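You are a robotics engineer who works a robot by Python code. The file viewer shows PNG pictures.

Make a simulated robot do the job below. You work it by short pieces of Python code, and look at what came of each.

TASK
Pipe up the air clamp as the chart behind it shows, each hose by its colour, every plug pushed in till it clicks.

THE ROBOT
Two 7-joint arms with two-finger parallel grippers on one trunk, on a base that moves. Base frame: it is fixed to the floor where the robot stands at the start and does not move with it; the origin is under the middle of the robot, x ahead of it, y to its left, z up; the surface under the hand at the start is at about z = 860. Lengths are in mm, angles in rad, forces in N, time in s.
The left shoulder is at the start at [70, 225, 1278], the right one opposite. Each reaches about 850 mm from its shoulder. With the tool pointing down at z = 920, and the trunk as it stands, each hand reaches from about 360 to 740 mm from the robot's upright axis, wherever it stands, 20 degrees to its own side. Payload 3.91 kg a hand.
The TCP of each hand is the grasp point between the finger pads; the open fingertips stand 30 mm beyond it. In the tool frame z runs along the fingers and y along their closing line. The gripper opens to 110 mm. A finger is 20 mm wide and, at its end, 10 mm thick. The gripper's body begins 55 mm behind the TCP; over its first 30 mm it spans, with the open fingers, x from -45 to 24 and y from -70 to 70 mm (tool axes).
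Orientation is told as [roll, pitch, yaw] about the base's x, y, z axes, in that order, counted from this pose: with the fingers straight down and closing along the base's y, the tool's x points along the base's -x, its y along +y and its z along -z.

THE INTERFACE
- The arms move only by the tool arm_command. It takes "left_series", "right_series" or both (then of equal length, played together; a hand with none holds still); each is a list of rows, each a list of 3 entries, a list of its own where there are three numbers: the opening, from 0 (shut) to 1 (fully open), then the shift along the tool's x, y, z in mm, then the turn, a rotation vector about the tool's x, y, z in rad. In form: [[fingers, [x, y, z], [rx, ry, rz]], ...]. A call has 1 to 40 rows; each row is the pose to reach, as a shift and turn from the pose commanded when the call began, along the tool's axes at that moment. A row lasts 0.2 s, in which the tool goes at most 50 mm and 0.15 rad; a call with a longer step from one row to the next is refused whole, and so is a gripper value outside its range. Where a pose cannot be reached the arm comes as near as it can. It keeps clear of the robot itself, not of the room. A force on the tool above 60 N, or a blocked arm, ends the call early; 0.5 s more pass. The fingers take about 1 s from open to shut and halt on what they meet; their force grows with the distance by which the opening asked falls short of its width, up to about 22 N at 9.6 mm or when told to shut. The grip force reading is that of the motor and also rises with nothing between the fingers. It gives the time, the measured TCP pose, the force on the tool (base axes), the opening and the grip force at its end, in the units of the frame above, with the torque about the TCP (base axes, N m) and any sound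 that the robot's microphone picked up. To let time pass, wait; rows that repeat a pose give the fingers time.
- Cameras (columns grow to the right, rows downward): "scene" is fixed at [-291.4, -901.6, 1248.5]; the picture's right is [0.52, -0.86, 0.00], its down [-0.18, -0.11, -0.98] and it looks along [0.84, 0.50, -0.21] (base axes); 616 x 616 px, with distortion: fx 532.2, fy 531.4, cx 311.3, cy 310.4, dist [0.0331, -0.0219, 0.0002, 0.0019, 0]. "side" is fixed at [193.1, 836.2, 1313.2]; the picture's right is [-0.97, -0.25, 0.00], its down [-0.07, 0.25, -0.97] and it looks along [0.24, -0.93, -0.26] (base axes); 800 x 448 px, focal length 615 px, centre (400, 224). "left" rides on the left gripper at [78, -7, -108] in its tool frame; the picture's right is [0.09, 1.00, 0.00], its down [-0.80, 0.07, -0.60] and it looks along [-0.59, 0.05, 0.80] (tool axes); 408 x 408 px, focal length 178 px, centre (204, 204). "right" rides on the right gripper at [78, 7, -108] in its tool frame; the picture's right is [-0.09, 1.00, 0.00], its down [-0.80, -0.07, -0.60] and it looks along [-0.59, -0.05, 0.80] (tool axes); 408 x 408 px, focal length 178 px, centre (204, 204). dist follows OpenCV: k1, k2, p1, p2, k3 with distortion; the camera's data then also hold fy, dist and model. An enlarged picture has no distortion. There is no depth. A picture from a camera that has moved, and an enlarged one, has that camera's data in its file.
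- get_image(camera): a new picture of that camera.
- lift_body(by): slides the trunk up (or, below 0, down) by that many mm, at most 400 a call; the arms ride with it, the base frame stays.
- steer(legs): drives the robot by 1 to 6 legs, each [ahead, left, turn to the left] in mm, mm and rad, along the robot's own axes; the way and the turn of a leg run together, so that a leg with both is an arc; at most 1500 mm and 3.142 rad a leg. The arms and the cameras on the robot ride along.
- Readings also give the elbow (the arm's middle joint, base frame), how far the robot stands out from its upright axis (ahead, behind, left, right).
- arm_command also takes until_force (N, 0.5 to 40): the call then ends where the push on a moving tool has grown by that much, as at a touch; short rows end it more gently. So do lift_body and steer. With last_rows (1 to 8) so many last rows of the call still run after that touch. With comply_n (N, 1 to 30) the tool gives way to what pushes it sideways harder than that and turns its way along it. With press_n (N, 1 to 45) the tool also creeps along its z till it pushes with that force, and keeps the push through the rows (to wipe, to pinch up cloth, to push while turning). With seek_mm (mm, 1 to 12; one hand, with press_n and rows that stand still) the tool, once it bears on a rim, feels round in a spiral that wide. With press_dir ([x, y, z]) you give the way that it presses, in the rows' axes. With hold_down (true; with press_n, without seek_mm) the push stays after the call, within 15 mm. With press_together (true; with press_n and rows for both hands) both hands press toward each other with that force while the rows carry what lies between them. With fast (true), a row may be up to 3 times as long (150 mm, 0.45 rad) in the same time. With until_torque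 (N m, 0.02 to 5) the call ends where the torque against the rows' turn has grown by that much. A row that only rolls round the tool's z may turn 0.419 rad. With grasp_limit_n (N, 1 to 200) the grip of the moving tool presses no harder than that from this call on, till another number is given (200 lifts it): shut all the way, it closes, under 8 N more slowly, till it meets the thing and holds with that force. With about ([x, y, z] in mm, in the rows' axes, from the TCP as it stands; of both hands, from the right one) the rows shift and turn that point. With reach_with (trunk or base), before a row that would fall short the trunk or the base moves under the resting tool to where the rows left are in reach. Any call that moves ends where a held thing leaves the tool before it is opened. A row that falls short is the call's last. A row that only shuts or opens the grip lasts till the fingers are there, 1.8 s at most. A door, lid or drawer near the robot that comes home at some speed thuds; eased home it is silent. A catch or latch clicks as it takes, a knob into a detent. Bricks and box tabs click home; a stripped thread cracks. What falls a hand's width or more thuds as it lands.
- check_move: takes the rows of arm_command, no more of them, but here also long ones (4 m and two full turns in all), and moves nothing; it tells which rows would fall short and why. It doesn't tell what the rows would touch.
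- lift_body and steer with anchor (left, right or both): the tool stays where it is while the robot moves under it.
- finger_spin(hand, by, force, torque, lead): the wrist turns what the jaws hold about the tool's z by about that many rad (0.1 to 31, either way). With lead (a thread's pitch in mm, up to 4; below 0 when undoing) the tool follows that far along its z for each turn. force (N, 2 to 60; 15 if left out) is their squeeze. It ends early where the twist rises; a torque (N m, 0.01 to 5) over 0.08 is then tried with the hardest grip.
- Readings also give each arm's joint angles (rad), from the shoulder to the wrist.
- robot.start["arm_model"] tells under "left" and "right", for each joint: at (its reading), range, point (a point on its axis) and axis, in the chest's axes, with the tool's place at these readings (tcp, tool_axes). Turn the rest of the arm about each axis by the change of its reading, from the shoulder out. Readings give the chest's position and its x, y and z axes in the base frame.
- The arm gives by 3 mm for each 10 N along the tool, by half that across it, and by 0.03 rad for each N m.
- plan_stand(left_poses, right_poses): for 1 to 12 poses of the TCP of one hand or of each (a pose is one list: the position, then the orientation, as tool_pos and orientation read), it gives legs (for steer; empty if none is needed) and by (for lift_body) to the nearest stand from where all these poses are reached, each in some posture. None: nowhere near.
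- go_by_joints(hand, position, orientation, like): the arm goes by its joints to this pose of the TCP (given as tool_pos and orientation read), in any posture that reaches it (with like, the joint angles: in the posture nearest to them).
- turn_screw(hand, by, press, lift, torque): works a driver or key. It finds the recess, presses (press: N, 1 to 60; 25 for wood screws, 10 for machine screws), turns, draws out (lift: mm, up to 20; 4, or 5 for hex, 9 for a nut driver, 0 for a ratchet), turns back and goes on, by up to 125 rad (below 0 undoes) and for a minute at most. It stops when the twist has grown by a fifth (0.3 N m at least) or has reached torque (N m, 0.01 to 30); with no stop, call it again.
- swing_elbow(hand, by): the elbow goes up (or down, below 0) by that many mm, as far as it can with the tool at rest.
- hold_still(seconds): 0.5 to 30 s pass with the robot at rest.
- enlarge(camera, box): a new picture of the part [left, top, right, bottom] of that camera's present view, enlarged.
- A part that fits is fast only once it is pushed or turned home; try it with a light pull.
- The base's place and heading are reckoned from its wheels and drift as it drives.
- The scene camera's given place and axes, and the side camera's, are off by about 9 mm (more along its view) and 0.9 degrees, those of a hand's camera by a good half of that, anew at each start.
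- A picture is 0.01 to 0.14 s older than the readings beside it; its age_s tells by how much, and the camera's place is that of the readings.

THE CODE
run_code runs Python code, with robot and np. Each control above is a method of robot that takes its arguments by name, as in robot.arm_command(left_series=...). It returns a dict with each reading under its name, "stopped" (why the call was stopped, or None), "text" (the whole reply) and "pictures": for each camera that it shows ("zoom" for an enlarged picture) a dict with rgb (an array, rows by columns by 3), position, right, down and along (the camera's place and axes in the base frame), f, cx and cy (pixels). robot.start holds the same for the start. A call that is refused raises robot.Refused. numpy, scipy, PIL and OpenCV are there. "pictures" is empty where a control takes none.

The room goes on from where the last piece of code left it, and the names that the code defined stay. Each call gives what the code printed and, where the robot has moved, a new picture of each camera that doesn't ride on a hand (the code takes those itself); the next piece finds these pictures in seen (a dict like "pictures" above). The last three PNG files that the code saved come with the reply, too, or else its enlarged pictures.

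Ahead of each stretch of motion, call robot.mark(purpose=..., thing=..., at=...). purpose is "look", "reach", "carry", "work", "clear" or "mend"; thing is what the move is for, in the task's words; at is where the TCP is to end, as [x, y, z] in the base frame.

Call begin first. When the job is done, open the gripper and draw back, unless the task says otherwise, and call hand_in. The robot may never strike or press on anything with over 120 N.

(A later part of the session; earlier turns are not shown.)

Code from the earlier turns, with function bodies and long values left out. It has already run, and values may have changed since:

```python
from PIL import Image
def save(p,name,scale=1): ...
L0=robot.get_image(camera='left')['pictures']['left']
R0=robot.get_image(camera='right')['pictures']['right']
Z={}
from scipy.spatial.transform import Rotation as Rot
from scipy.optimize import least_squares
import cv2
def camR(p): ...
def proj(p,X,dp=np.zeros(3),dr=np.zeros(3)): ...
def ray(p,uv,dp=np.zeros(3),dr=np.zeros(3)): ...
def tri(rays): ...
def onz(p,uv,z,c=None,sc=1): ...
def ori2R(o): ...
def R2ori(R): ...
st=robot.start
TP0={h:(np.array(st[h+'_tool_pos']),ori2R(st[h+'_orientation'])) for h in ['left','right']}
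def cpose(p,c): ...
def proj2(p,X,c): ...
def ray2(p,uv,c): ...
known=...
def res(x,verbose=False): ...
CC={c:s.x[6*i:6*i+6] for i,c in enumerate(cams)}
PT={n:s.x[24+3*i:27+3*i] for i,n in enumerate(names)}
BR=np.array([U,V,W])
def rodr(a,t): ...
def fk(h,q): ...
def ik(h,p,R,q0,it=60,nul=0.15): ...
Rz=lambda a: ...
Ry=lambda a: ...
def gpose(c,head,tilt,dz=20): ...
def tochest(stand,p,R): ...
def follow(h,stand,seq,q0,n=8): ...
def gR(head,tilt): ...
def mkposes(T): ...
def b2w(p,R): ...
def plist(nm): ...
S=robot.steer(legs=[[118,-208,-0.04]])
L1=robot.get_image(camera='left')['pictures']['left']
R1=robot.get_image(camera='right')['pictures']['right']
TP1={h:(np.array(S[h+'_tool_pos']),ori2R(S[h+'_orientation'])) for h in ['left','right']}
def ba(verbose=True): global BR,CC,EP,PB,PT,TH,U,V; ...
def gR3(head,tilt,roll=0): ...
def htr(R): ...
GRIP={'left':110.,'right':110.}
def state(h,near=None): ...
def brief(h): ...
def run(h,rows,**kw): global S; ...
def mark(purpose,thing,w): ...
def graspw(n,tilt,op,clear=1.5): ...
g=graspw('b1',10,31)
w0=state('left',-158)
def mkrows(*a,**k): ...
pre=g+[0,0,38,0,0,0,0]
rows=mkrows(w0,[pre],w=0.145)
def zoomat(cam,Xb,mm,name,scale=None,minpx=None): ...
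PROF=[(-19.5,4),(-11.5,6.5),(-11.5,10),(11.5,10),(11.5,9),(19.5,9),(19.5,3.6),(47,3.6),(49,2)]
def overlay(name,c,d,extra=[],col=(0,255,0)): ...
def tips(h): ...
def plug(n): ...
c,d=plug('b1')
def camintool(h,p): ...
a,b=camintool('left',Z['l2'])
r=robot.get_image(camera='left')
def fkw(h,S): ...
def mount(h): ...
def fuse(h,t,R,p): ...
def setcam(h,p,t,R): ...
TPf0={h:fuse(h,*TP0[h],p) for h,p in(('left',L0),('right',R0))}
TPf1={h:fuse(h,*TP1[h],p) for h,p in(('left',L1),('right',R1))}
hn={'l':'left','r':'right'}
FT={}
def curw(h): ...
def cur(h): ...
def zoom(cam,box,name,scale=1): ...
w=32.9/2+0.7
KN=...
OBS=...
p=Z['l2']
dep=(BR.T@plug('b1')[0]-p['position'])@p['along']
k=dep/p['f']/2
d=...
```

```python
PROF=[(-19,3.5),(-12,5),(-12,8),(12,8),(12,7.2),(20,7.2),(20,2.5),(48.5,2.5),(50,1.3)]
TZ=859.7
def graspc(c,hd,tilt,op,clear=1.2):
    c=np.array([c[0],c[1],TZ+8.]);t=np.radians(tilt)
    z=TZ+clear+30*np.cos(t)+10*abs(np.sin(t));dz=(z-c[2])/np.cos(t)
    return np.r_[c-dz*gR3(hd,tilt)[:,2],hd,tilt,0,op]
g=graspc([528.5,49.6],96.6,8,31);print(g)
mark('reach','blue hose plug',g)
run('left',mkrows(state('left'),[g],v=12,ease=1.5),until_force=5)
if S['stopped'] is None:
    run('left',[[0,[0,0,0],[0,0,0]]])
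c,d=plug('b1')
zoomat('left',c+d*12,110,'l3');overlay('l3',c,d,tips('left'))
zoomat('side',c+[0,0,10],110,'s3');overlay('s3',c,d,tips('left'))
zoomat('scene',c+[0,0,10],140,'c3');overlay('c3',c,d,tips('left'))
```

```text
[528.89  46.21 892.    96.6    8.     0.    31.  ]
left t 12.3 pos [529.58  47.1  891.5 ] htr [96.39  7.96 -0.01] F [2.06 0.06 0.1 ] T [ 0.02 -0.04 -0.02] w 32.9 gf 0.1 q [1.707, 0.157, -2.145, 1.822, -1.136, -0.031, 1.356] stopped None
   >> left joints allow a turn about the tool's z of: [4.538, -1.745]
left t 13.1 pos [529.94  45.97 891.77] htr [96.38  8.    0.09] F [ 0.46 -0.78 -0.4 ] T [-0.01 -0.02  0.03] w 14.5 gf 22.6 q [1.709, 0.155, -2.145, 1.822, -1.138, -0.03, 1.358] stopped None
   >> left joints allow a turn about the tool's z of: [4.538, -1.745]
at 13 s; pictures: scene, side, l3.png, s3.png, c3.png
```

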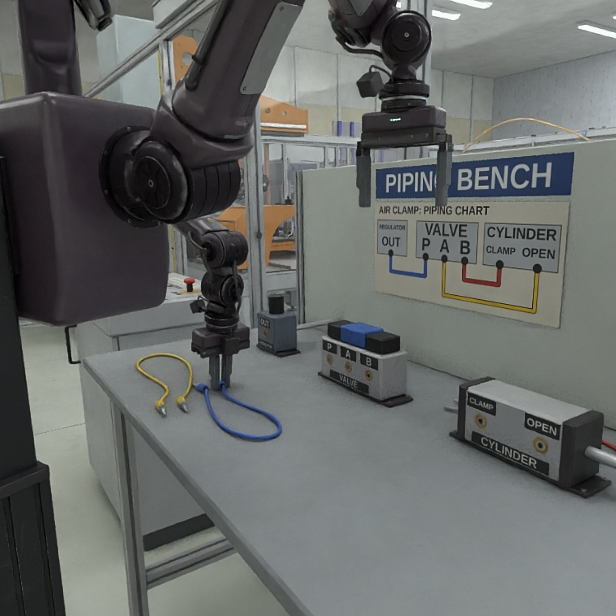

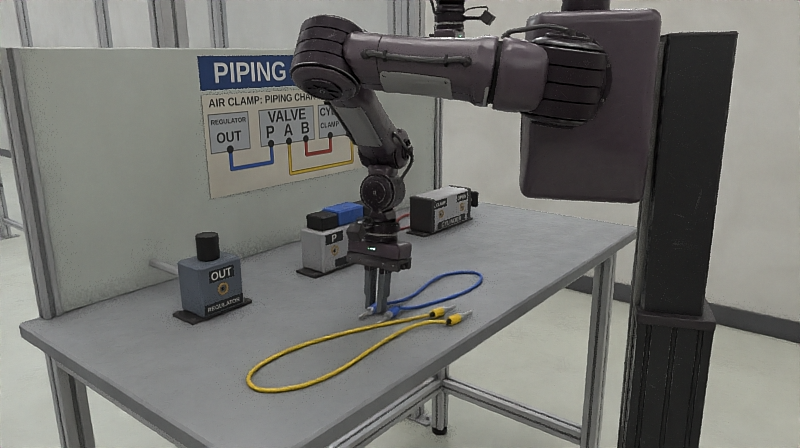

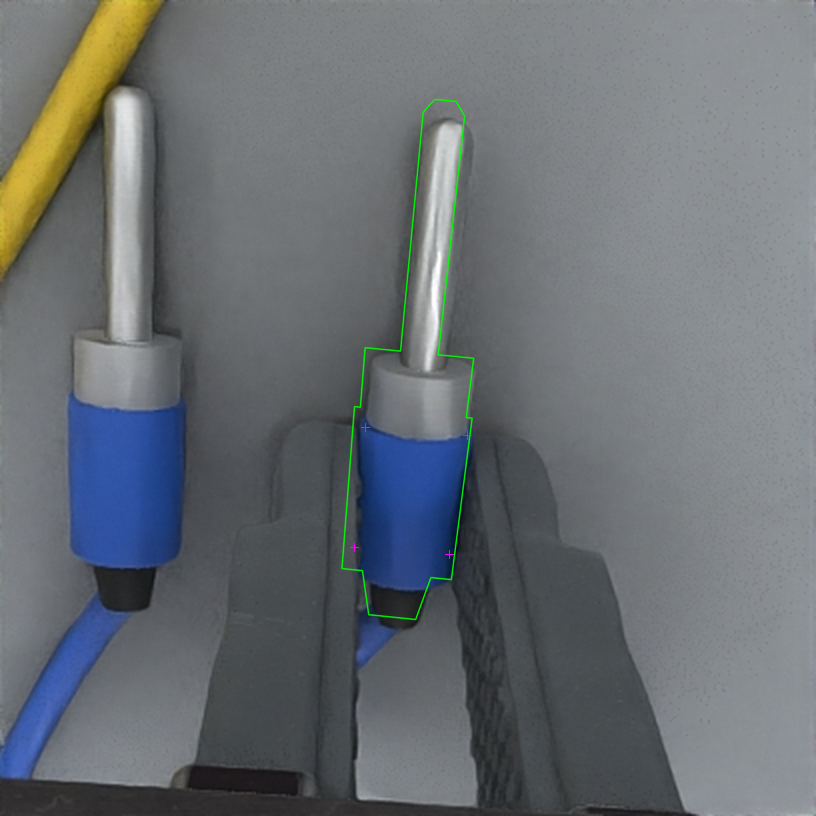

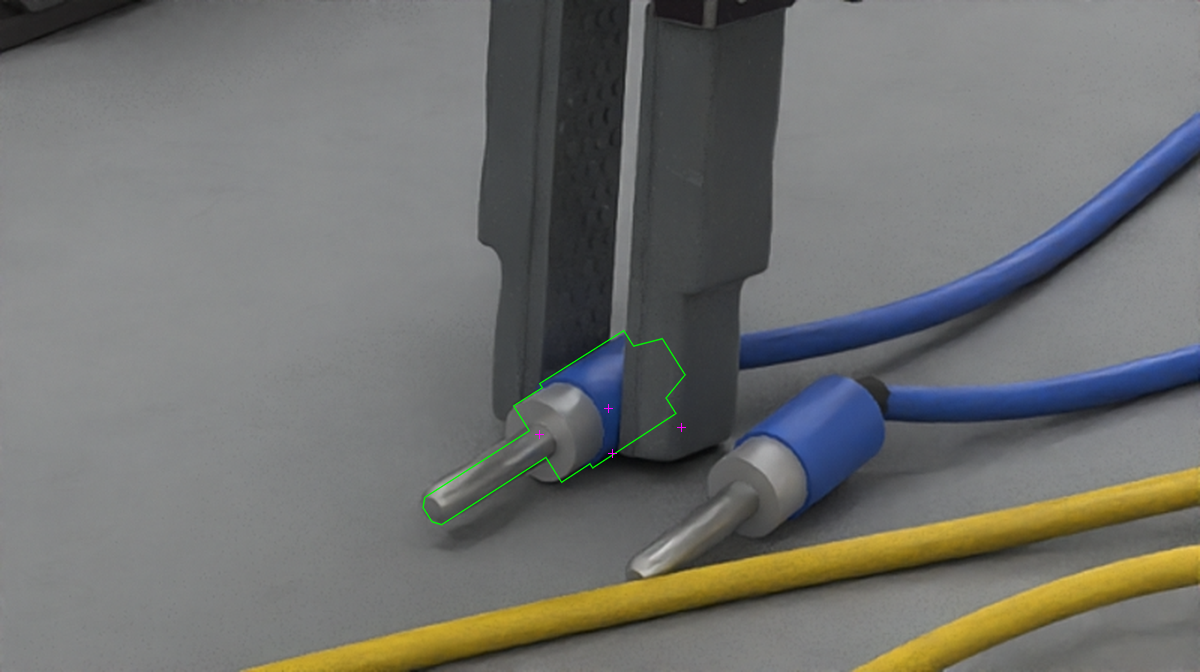

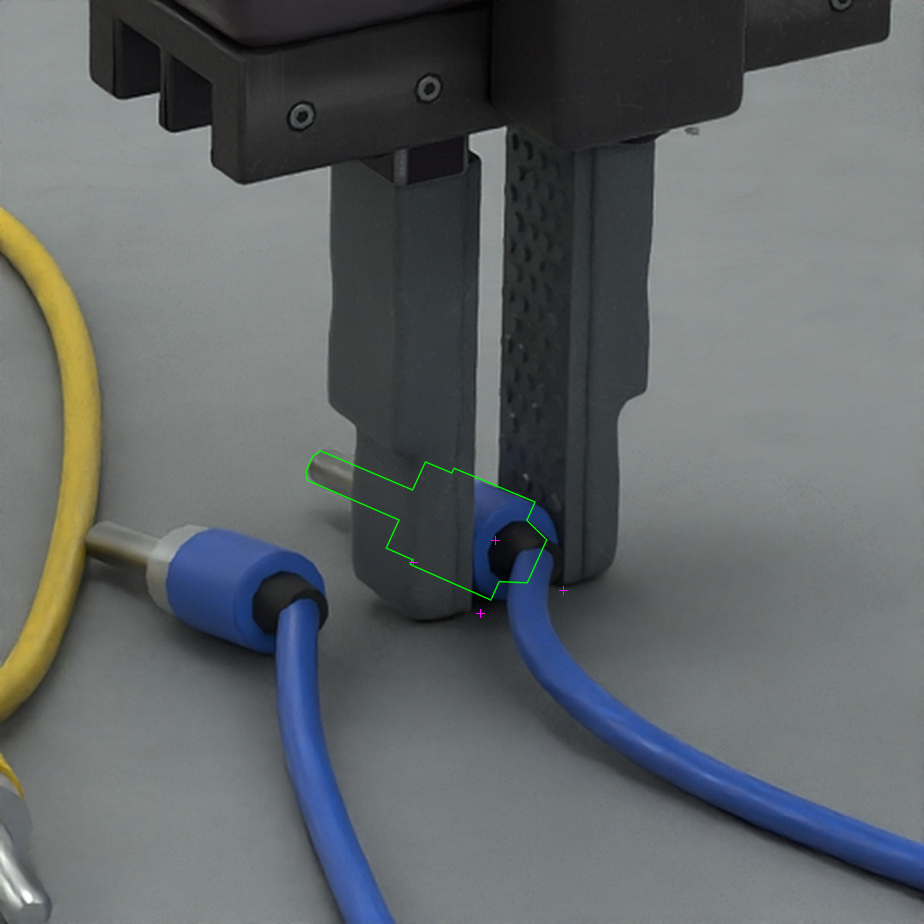

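```python
def portw(port,gap,tilt,ct=(0,0,24),hd=0):
    R=gR3(hd,tilt);c=PB[port]-[50+gap,0,0]
    return np.r_[c-R@np.array(ct,float),hd,tilt,0,0]
w0=state('left');w1=portw('P',9,9.5);print(w1)
up=w0+[6,-3,28,-2,0,0,0]
mid=(w0+w1)/2+[-5,-12,32,-6,0,0,0]
rows=mkrows(w0,[up,mid,w1],v=30,w=0.13);print(len(rows))
ck=robot.check_move(left_series=rows)['text'];print(ck)
if 'every row' in ck:
    mark('carry','blue hose plug to valve port P',w1)
    run('left',rows)
def held(h,ct,tilt):
    p,R=cur(h);t=np.radians(tilt);return p+R@np.array(ct,float),R@np.array([np.cos(t),0,np.sin(t)])
def look3(h,port,tag,ct=(0,0,24),tilt=9.5,ov=False):
    c,d=held(h,ct,tilt);X=(c+PB[port])/2
    for cam,k,mm in((h,h[0],110),('side','s',75),('scene','c',110)):
        zoomat(cam,X,mm,k+tag)
        if ov: overlay(k+tag,c,d,[PB[port]])
        p=Z[k+tag];print(k+tag,'pred tip',proj2(p,BR.T@(c+50*d),CC[k])*p['sc'],'port',proj2(p,PT[port],CC[k])*p['sc'])
look3('left','P','4')
```

```text
[673.96 -57.48 932.85   0.     9.5    0.     0.  ]
17
every row is in reach
left t 17.0 pos [675.37 -57.41 932.38] htr [ 0.51  9.63 -0.05] F [ 0.   0.  -0.7] T [-0.02  0.04 -0.02] w 14.5 gf 22.1 q [1.808, -0.176, -2.164, 1.384, -0.918, 0.18, -0.337] stopped None
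   >> left joints allow a turn about the tool's z of: [1.396, -3.665]
l4 pred tip [426.46 244.22] port [438.83 177.51]
s4 pred tip [463.65 310.28] port [418.84 293.43]
c4 pred tip [612.29 439.92] port [664.76 426.9 ]
at 17 s; pictures: scene, side, l4.png, s4.png, c4.png
```

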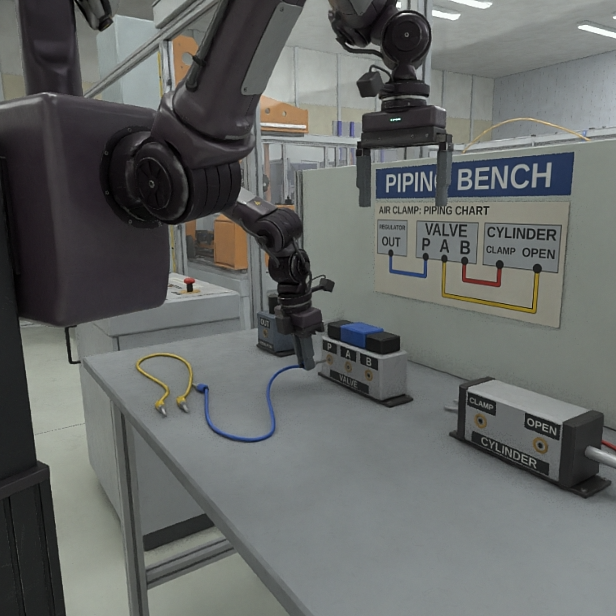

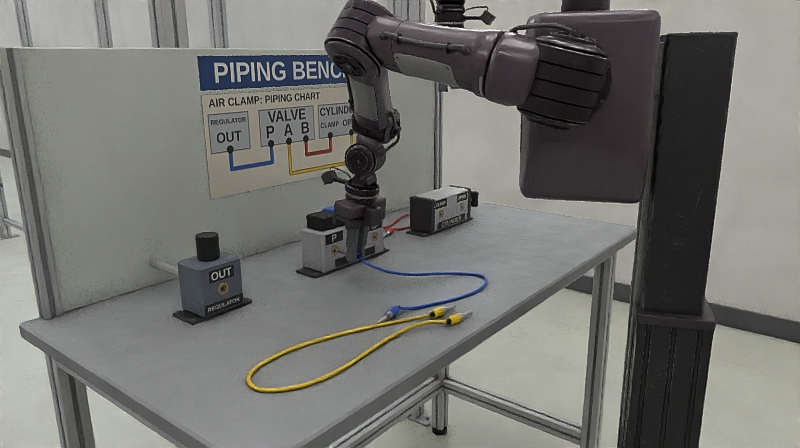

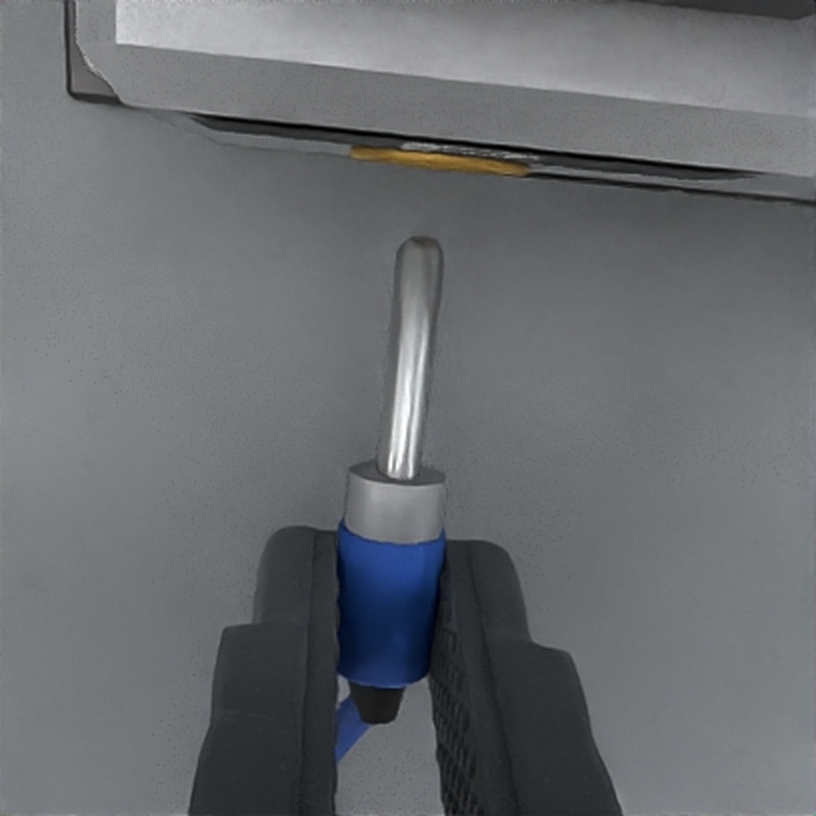

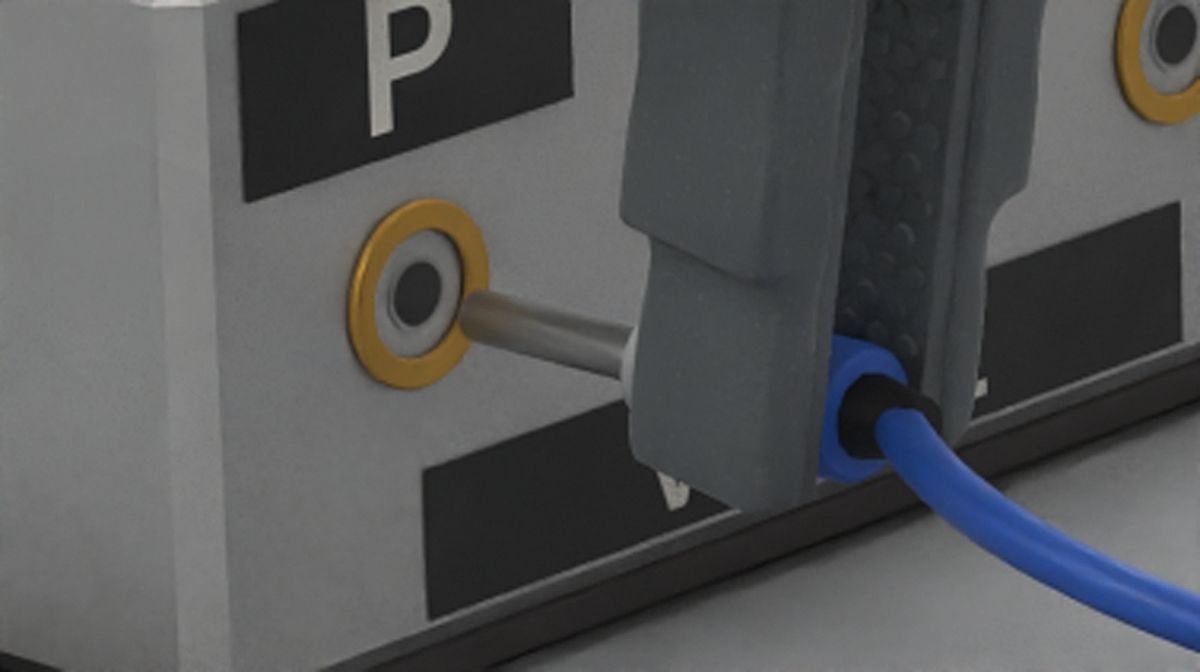

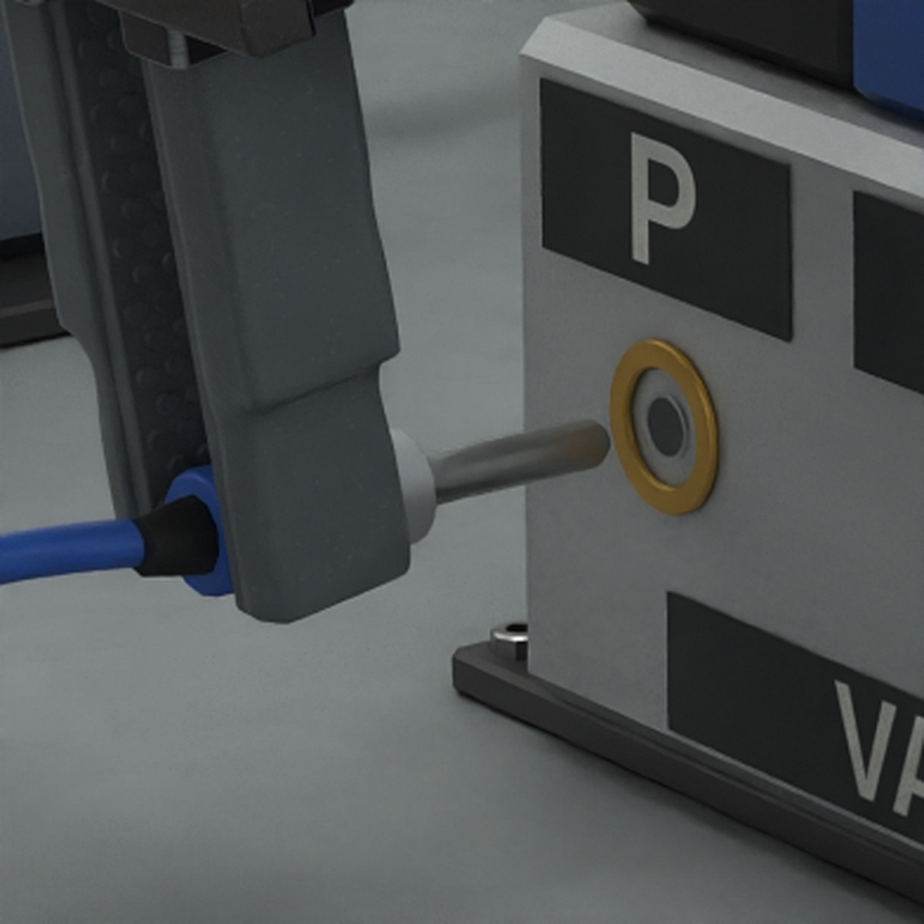

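```python
def align(port,meas):
    """meas: {img: dict(port=uv, tip=uv, back=uv, line=[uv..])}"""
    def res(x):
        tip=PB[port]+x[:3];d=np.array([1,x[3],x[4]]);d/=np.linalg.norm(d);r=[]
        for im,m in meas.items():
            p=Z[im];pr=lambda X:proj2(p,BR.T@X,CC[im[0]])*p['sc']
            off=np.array(m['port'])-pr(PB[port]) if 'port' in m else np.zeros(2)
            k=((BR.T@tip-p['position'])@p['along'])/p['f']/p['sc']
            a=pr(tip)+off;b=pr(tip-68.5*d)+off;t=(a-b)/np.linalg.norm(a-b);n=np.array([-t[1],t[0]])
            if 'tip' in m: e=(a-m['tip'])*k;r+=[e@n/0.25,e@t/0.7]
            if 'back' in m: e=(b-m['back'])*k;r+=[e@n/0.35,e@t/1.5]
            for uv in m.get('line',[]): r.append((np.array(uv)-a)@n*k/0.25)
        return np.array(r+[x[3]/0.05,x[4]/0.1])
    s=least_squares(res,[-9,0,0,0,0]);x=s.x
    print('tip-port',x[:3],'yaw,pitch',np.degrees(x[3:]),'res',s.fun);return x
x=align('P',{'l4':dict(port=(440,168),tip=(422,237),line=[(398,475)],back=(377,720)),'s4':dict(port=(420,294),tip=(466,313),line=[(625,350)],back=(920,415)),'c4':dict(port=(663,427),tip=(606,442),line=[(440,479)],back=(138,544))})
```

```text
tip-port [-7.91  1.09 -0.57] yaw,pitch [ 1.29 -0.99] res [ 0.38 -0.07  0.31 -0.01 -1.33 -0.89  0.3  -1.23 -0.51  0.62 -0.47 -0.07 -0.86  0.27  1.12  0.45 -0.17]
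at 17 s; pictures: none, as the robot has not moved
```

```python
def relrows(h,steps,grip=None,rot=None,pivot=None):
    """steps: list of (shift in bench axes, fraction of rot); rot: bench rotvec about pivot"""
    p,R=cur(h);rows=[]
    for i,(sh,fr) in enumerate(steps):
        sh=np.array(sh,float);rv=np.zeros(3)
        if rot is not None:
            rv=np.array(rot)*fr;sh=sh+pivot+Rot.from_rotvec(rv).apply(p-pivot)-p
        gq=GRIP[h]/110 if grip is None else (grip[i] if isinstance(grip,list) else grip)/110
        rows.append([float(gq),[float(k) for k in R.T@sh],[float(k) for k in R.T@rv]])
    return rows
def insrows(h,port,x,depths,k=(1,1)):
    tip=PB[port]+x[:3];gap=-x[0]
    steps=[((max(0,gap-4)*0.45,-x[1]*0.6,-x[2]*0.6),0.6),((max(0,gap-4),-x[1],-x[2]),1)]+[((gap+d_,-x[1],-x[2]),1) for d_ in depths]
    return relrows(h,steps,rot=[0,x[4]*k[1],-x[3]*k[0]],pivot=tip)
mark('work','blue hose plug into valve port P',portw('P',-30,10.5))
run('left',insrows('left','P',x,[-2,0,2,4,7,10,13,16,19,21,23,25,26.5,28,29.5,31],k=(0.75,1)),until_force=8)
look3('left','P','5')
```

```text
left t 19.9 pos [699.43 -57.8  931.5 ] htr [-0.43 10.92 -0.29] F [ 4.73 -1.69  0.5 ] T [-0.07 -0.06 -0.05] w 14.5 gf 21.7 q [1.758, -0.185, -2.135, 1.283, -0.948, 0.164, -0.429] stopped stopped in row 12 (left hand): the force on the tool changed by as much as was asked; the commanded pose now lies on the row's line, as far along as the tool got
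   >> left joints allow a turn about the tool's z of: [1.396, -3.84]
   >> stopped in row 12 (left hand): the force on the tool changed by as much as was asked; the commanded pose now lies on the row's line, as far along as the tool got
l5 pred tip [445.33 138.44] port [424.3  283.38]
s5 pred tip [400.74 282.02] port [503.72 312.29]
c5 pred tip [698.03 410.88] port [579.98 434.79]
at 20 s; pictures: scene, side, l5.png, s5.png, c5.png
```

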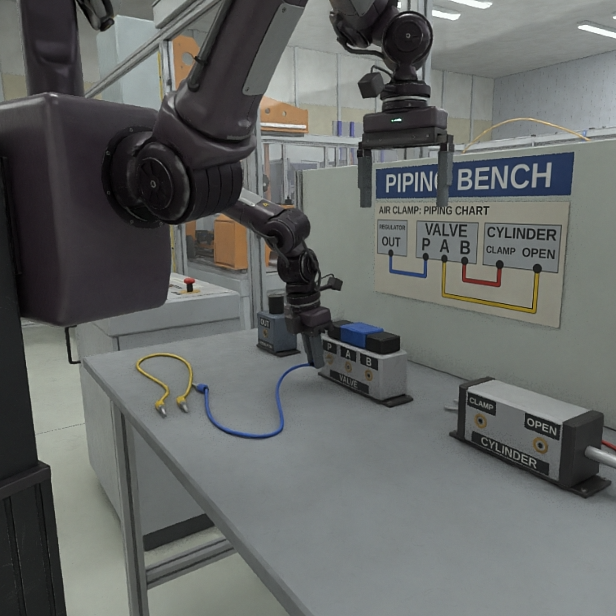

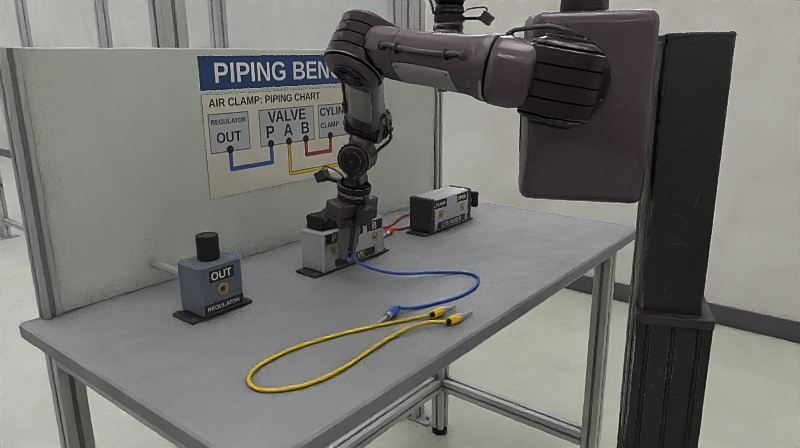

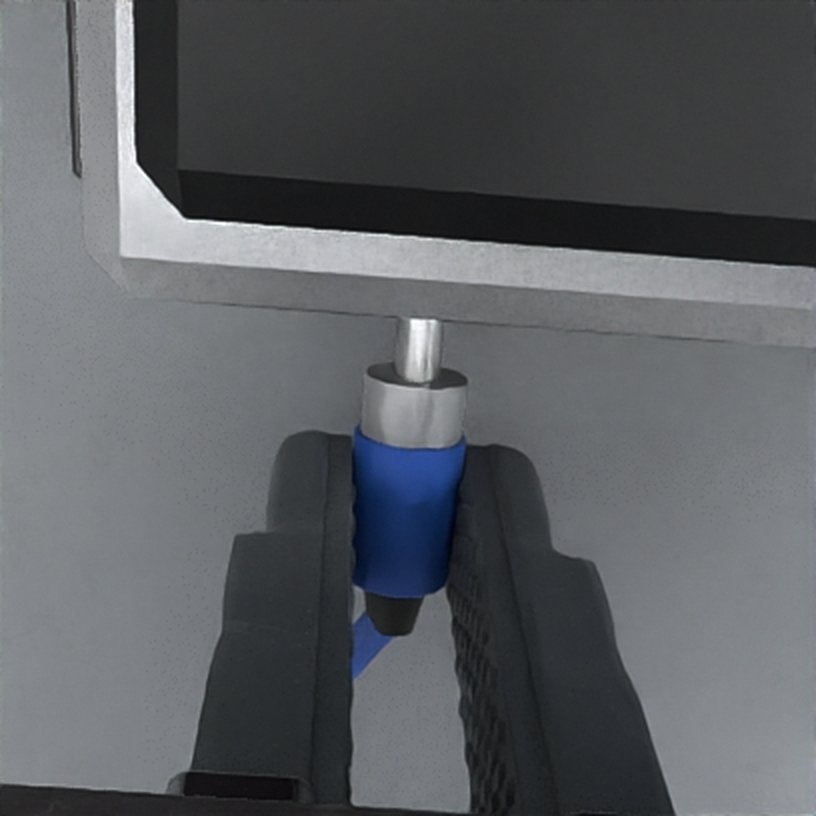

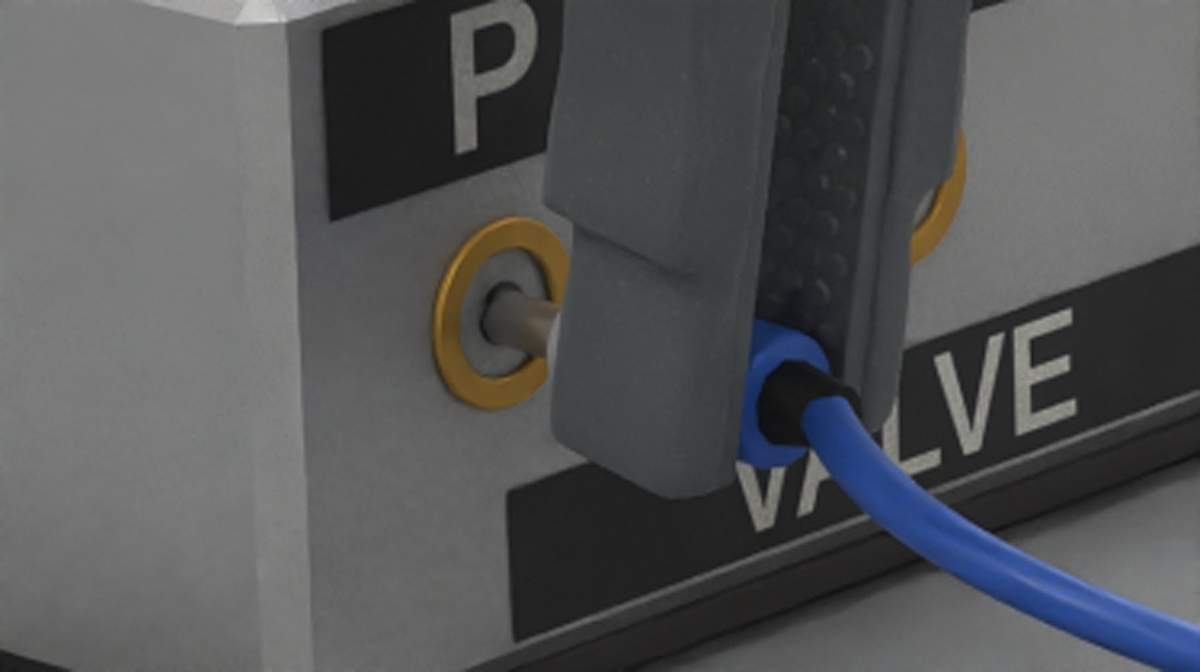

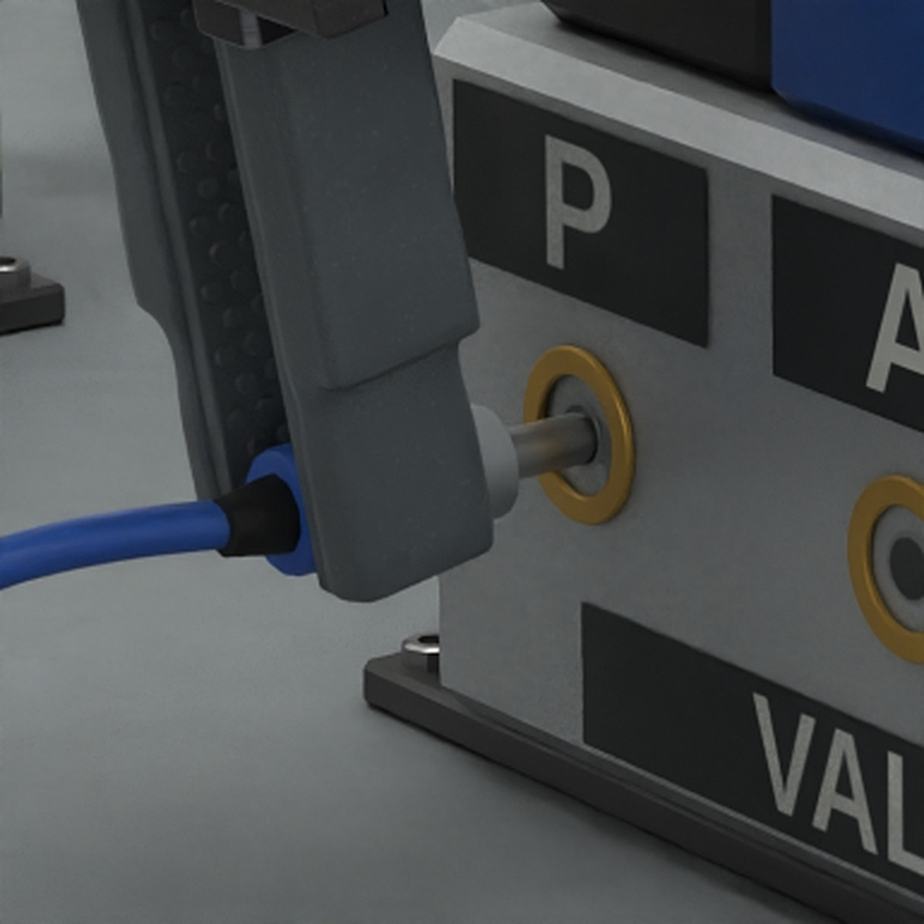

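```python
run('left',relrows('left',[((d_,0,0),0) for d_ in [2,4,6,8,9.5,11,12.3,13.5,14.5,15.5,16.5,17.5]]),until_force=27)
look3('left','P','6')
```

```text
left t 22.6 pos [706.94 -57.42 932.79] htr [-0.45  9.51 -0.08] F [-14.18   1.45   3.8 ] T [0.03 0.29 0.11] w 14.5 gf 22.1 q [1.714, -0.216, -2.108, 1.171, -1.002, 0.199, -0.504] stopped None
   >> left joints allow a turn about the tool's z of: [1.396, -4.014]
l6 pred tip [449.02 109.66] port [425.44 311.96]
s6 pred tip [373.49 291.08] port [522.92 331.49]
c6 pred tip [724.21 418.02] port [562.19 452.8 ]
at 23 s; pictures: scene, side, l6.png, s6.png, c6.png
```

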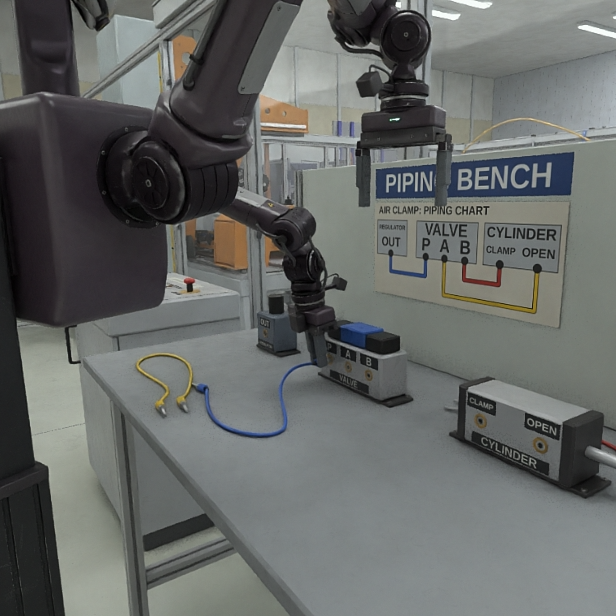

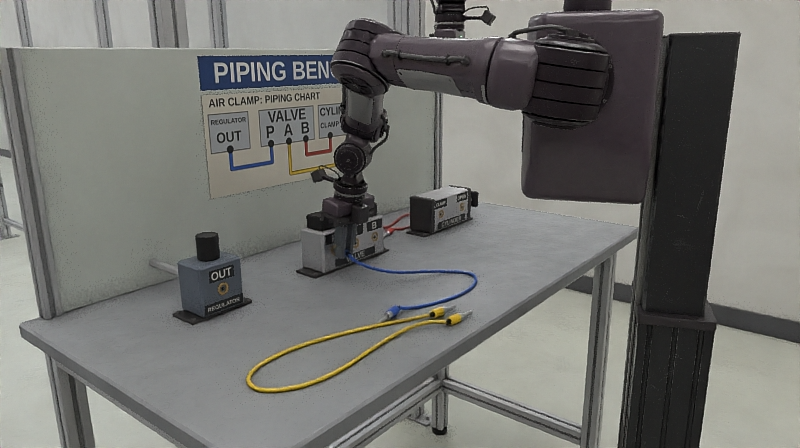

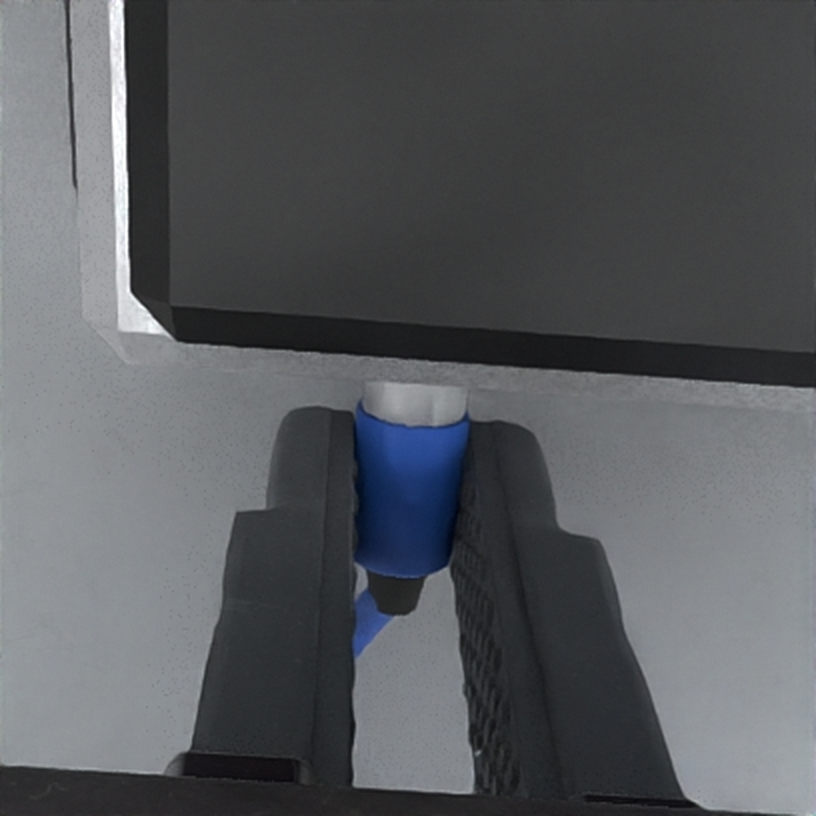

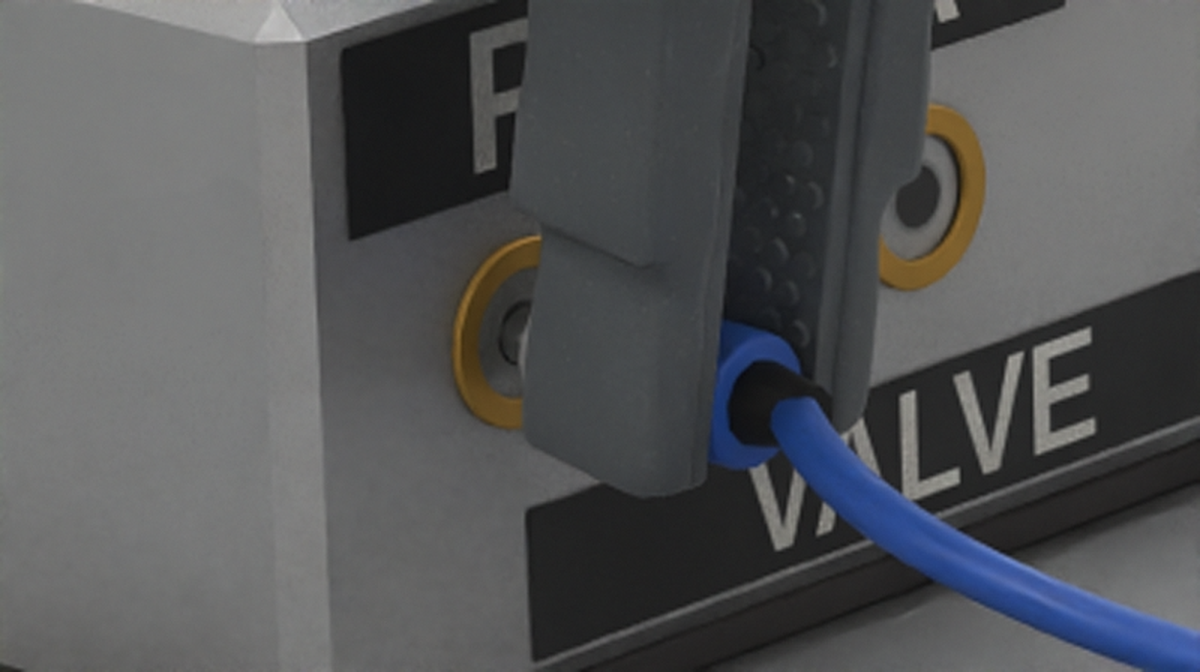

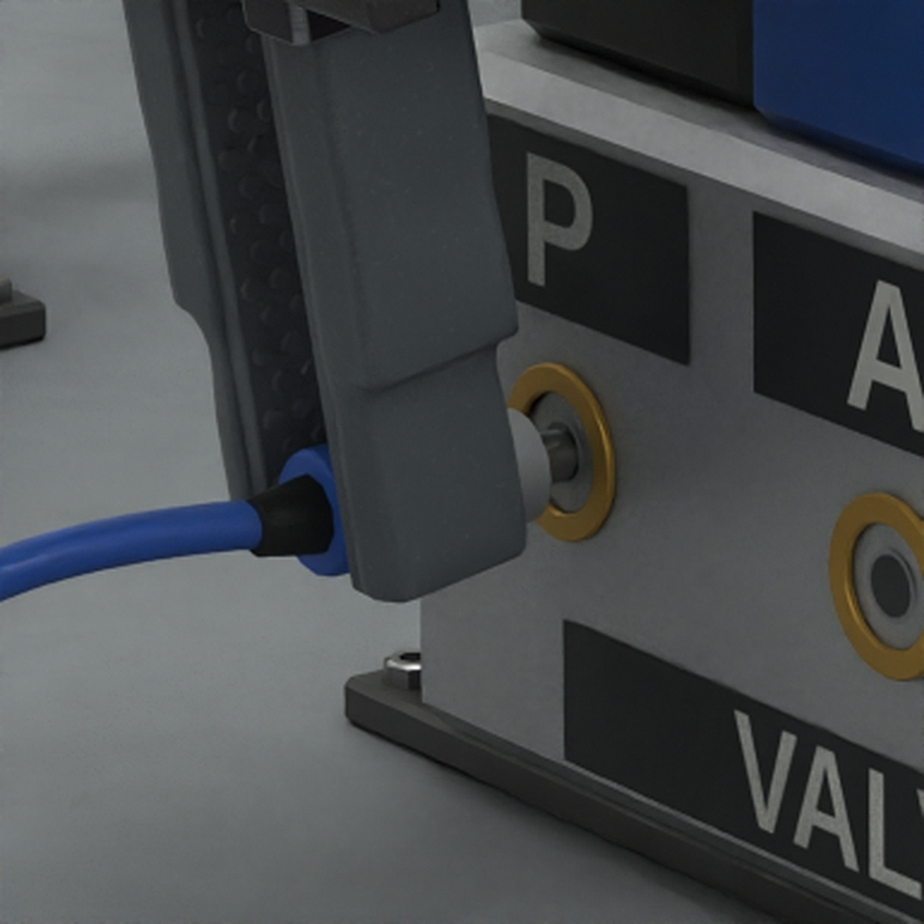

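```python
run('left',relrows('left',[((d_,0.03*d_,0.05*d_),0) for d_ in [1.5,3,4.5,6,7.5,9,10.5,12,13,14]]),until_force=13)
look3('left','P','7')
```

```text
left t 25.0 pos [718.05 -57.69 932.75] htr [-0.59  8.91 -0.02] F [-22.08   0.7    1.7 ] T [0.   0.5  0.11] w 14.6 gf 21.8 q [1.7, -0.257, -2.126, 1.077, -1.007, 0.248, -0.546] stopped None
   >> left joints allow a turn about the tool's z of: [1.047, -4.014]
   >> heard: snap
l7 pred tip [452.75  67.88] port [418.39 356.6 ]
s7 pred tip [346.82 277.57] port [561.32 331.49]
c7 pred tip [761.95 407.47] port [526.79 452.8 ]
at 25 s; pictures: scene, side, l7.png, s7.png, c7.png
```

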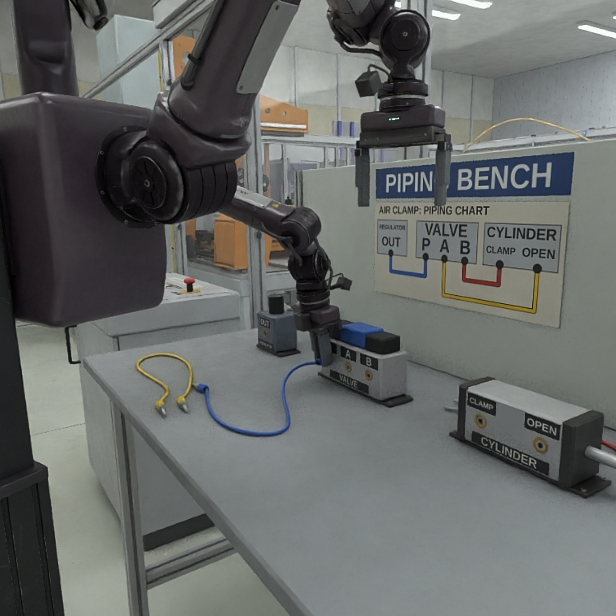

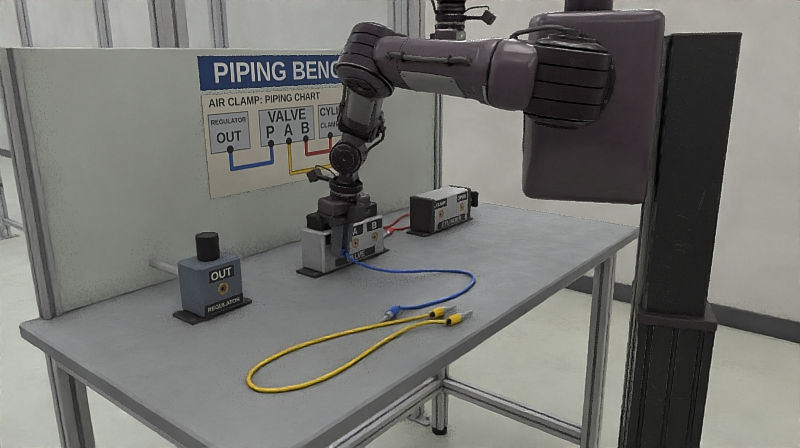

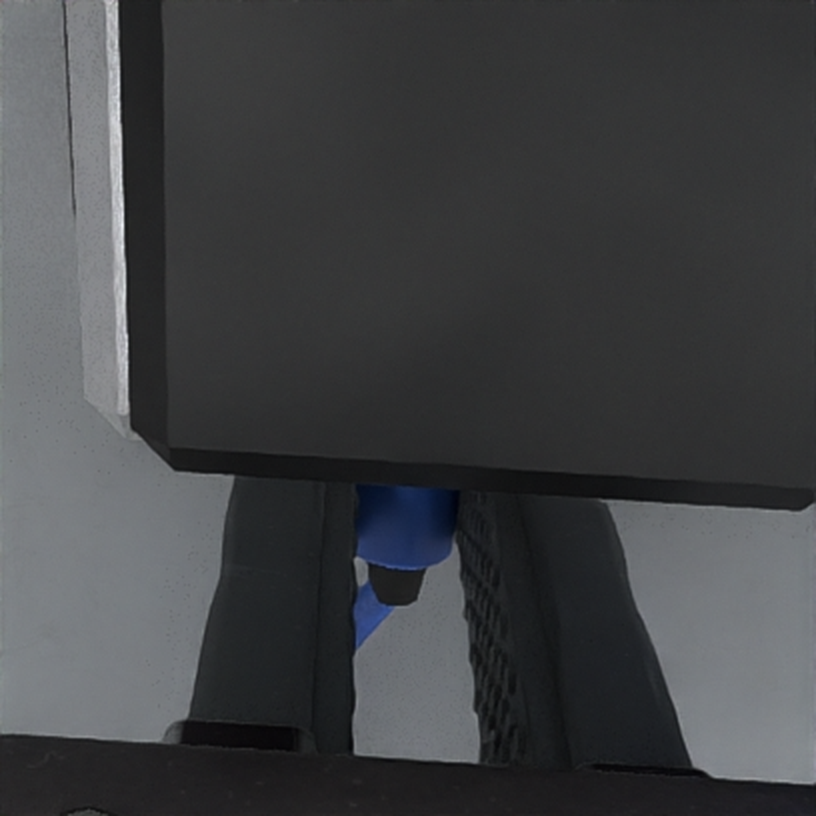

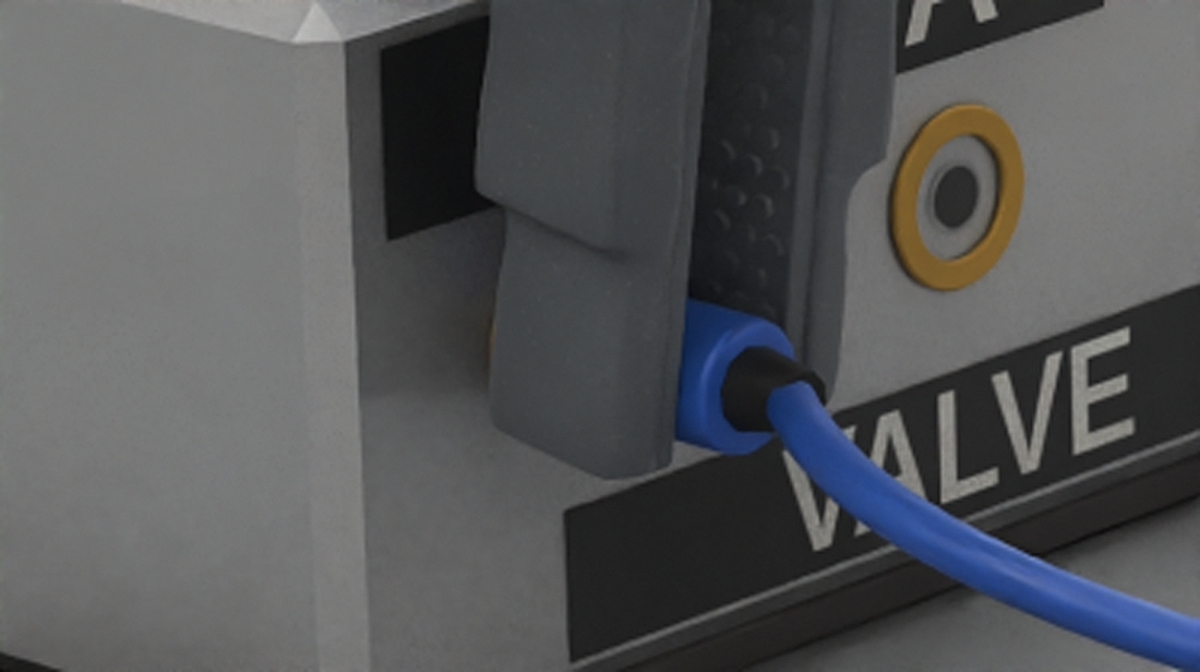

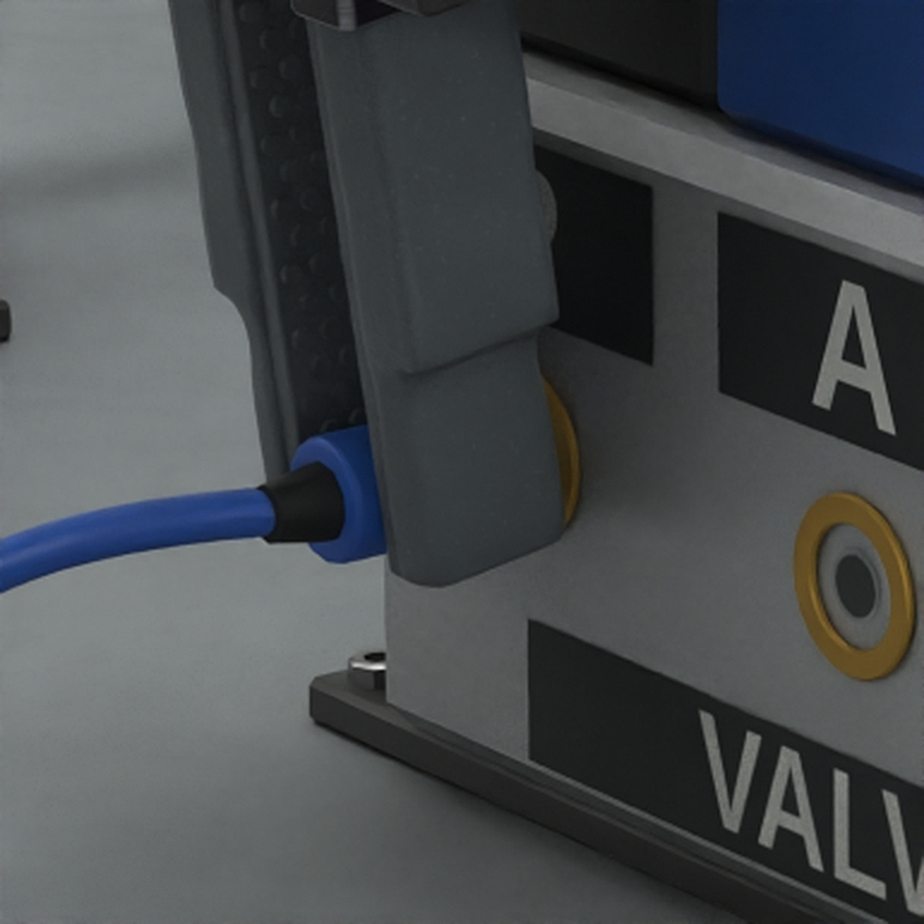

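```python
mark('work','light pull on blue plug in P',state('left')-[3,0,0,0,0,0,0])
run('left',relrows('left',[((-d_,0,0),0) for d_ in [4,8,11,13]]))
zoomat('scene',PB['P']-[20,0,0],110,'c8');overlay('c8',PB['P']-[20,0,0],[1,0,0])
c,d=plug('b2')
zoomat('side',c,110,'s8b');overlay('s8b',c,d)
zoomat('scene',c,140,'c8b');overlay('c8b',c,d)
```

```text
left t 26.1 pos [717.6  -57.65 932.21] htr [-0.41 10.48 -0.12] F [ 3.89 -1.3  -2.3 ] T [0.02 0.11 0.05] w 14.4 gf 22.1 q [1.714, -0.216, -2.108, 1.159, -0.993, 0.185, -0.51] stopped None
   >> left joints allow a turn about the tool's z of: [1.396, -4.014]
at 26 s; pictures: scene, side, c8.png, s8b.png, c8b.png
```

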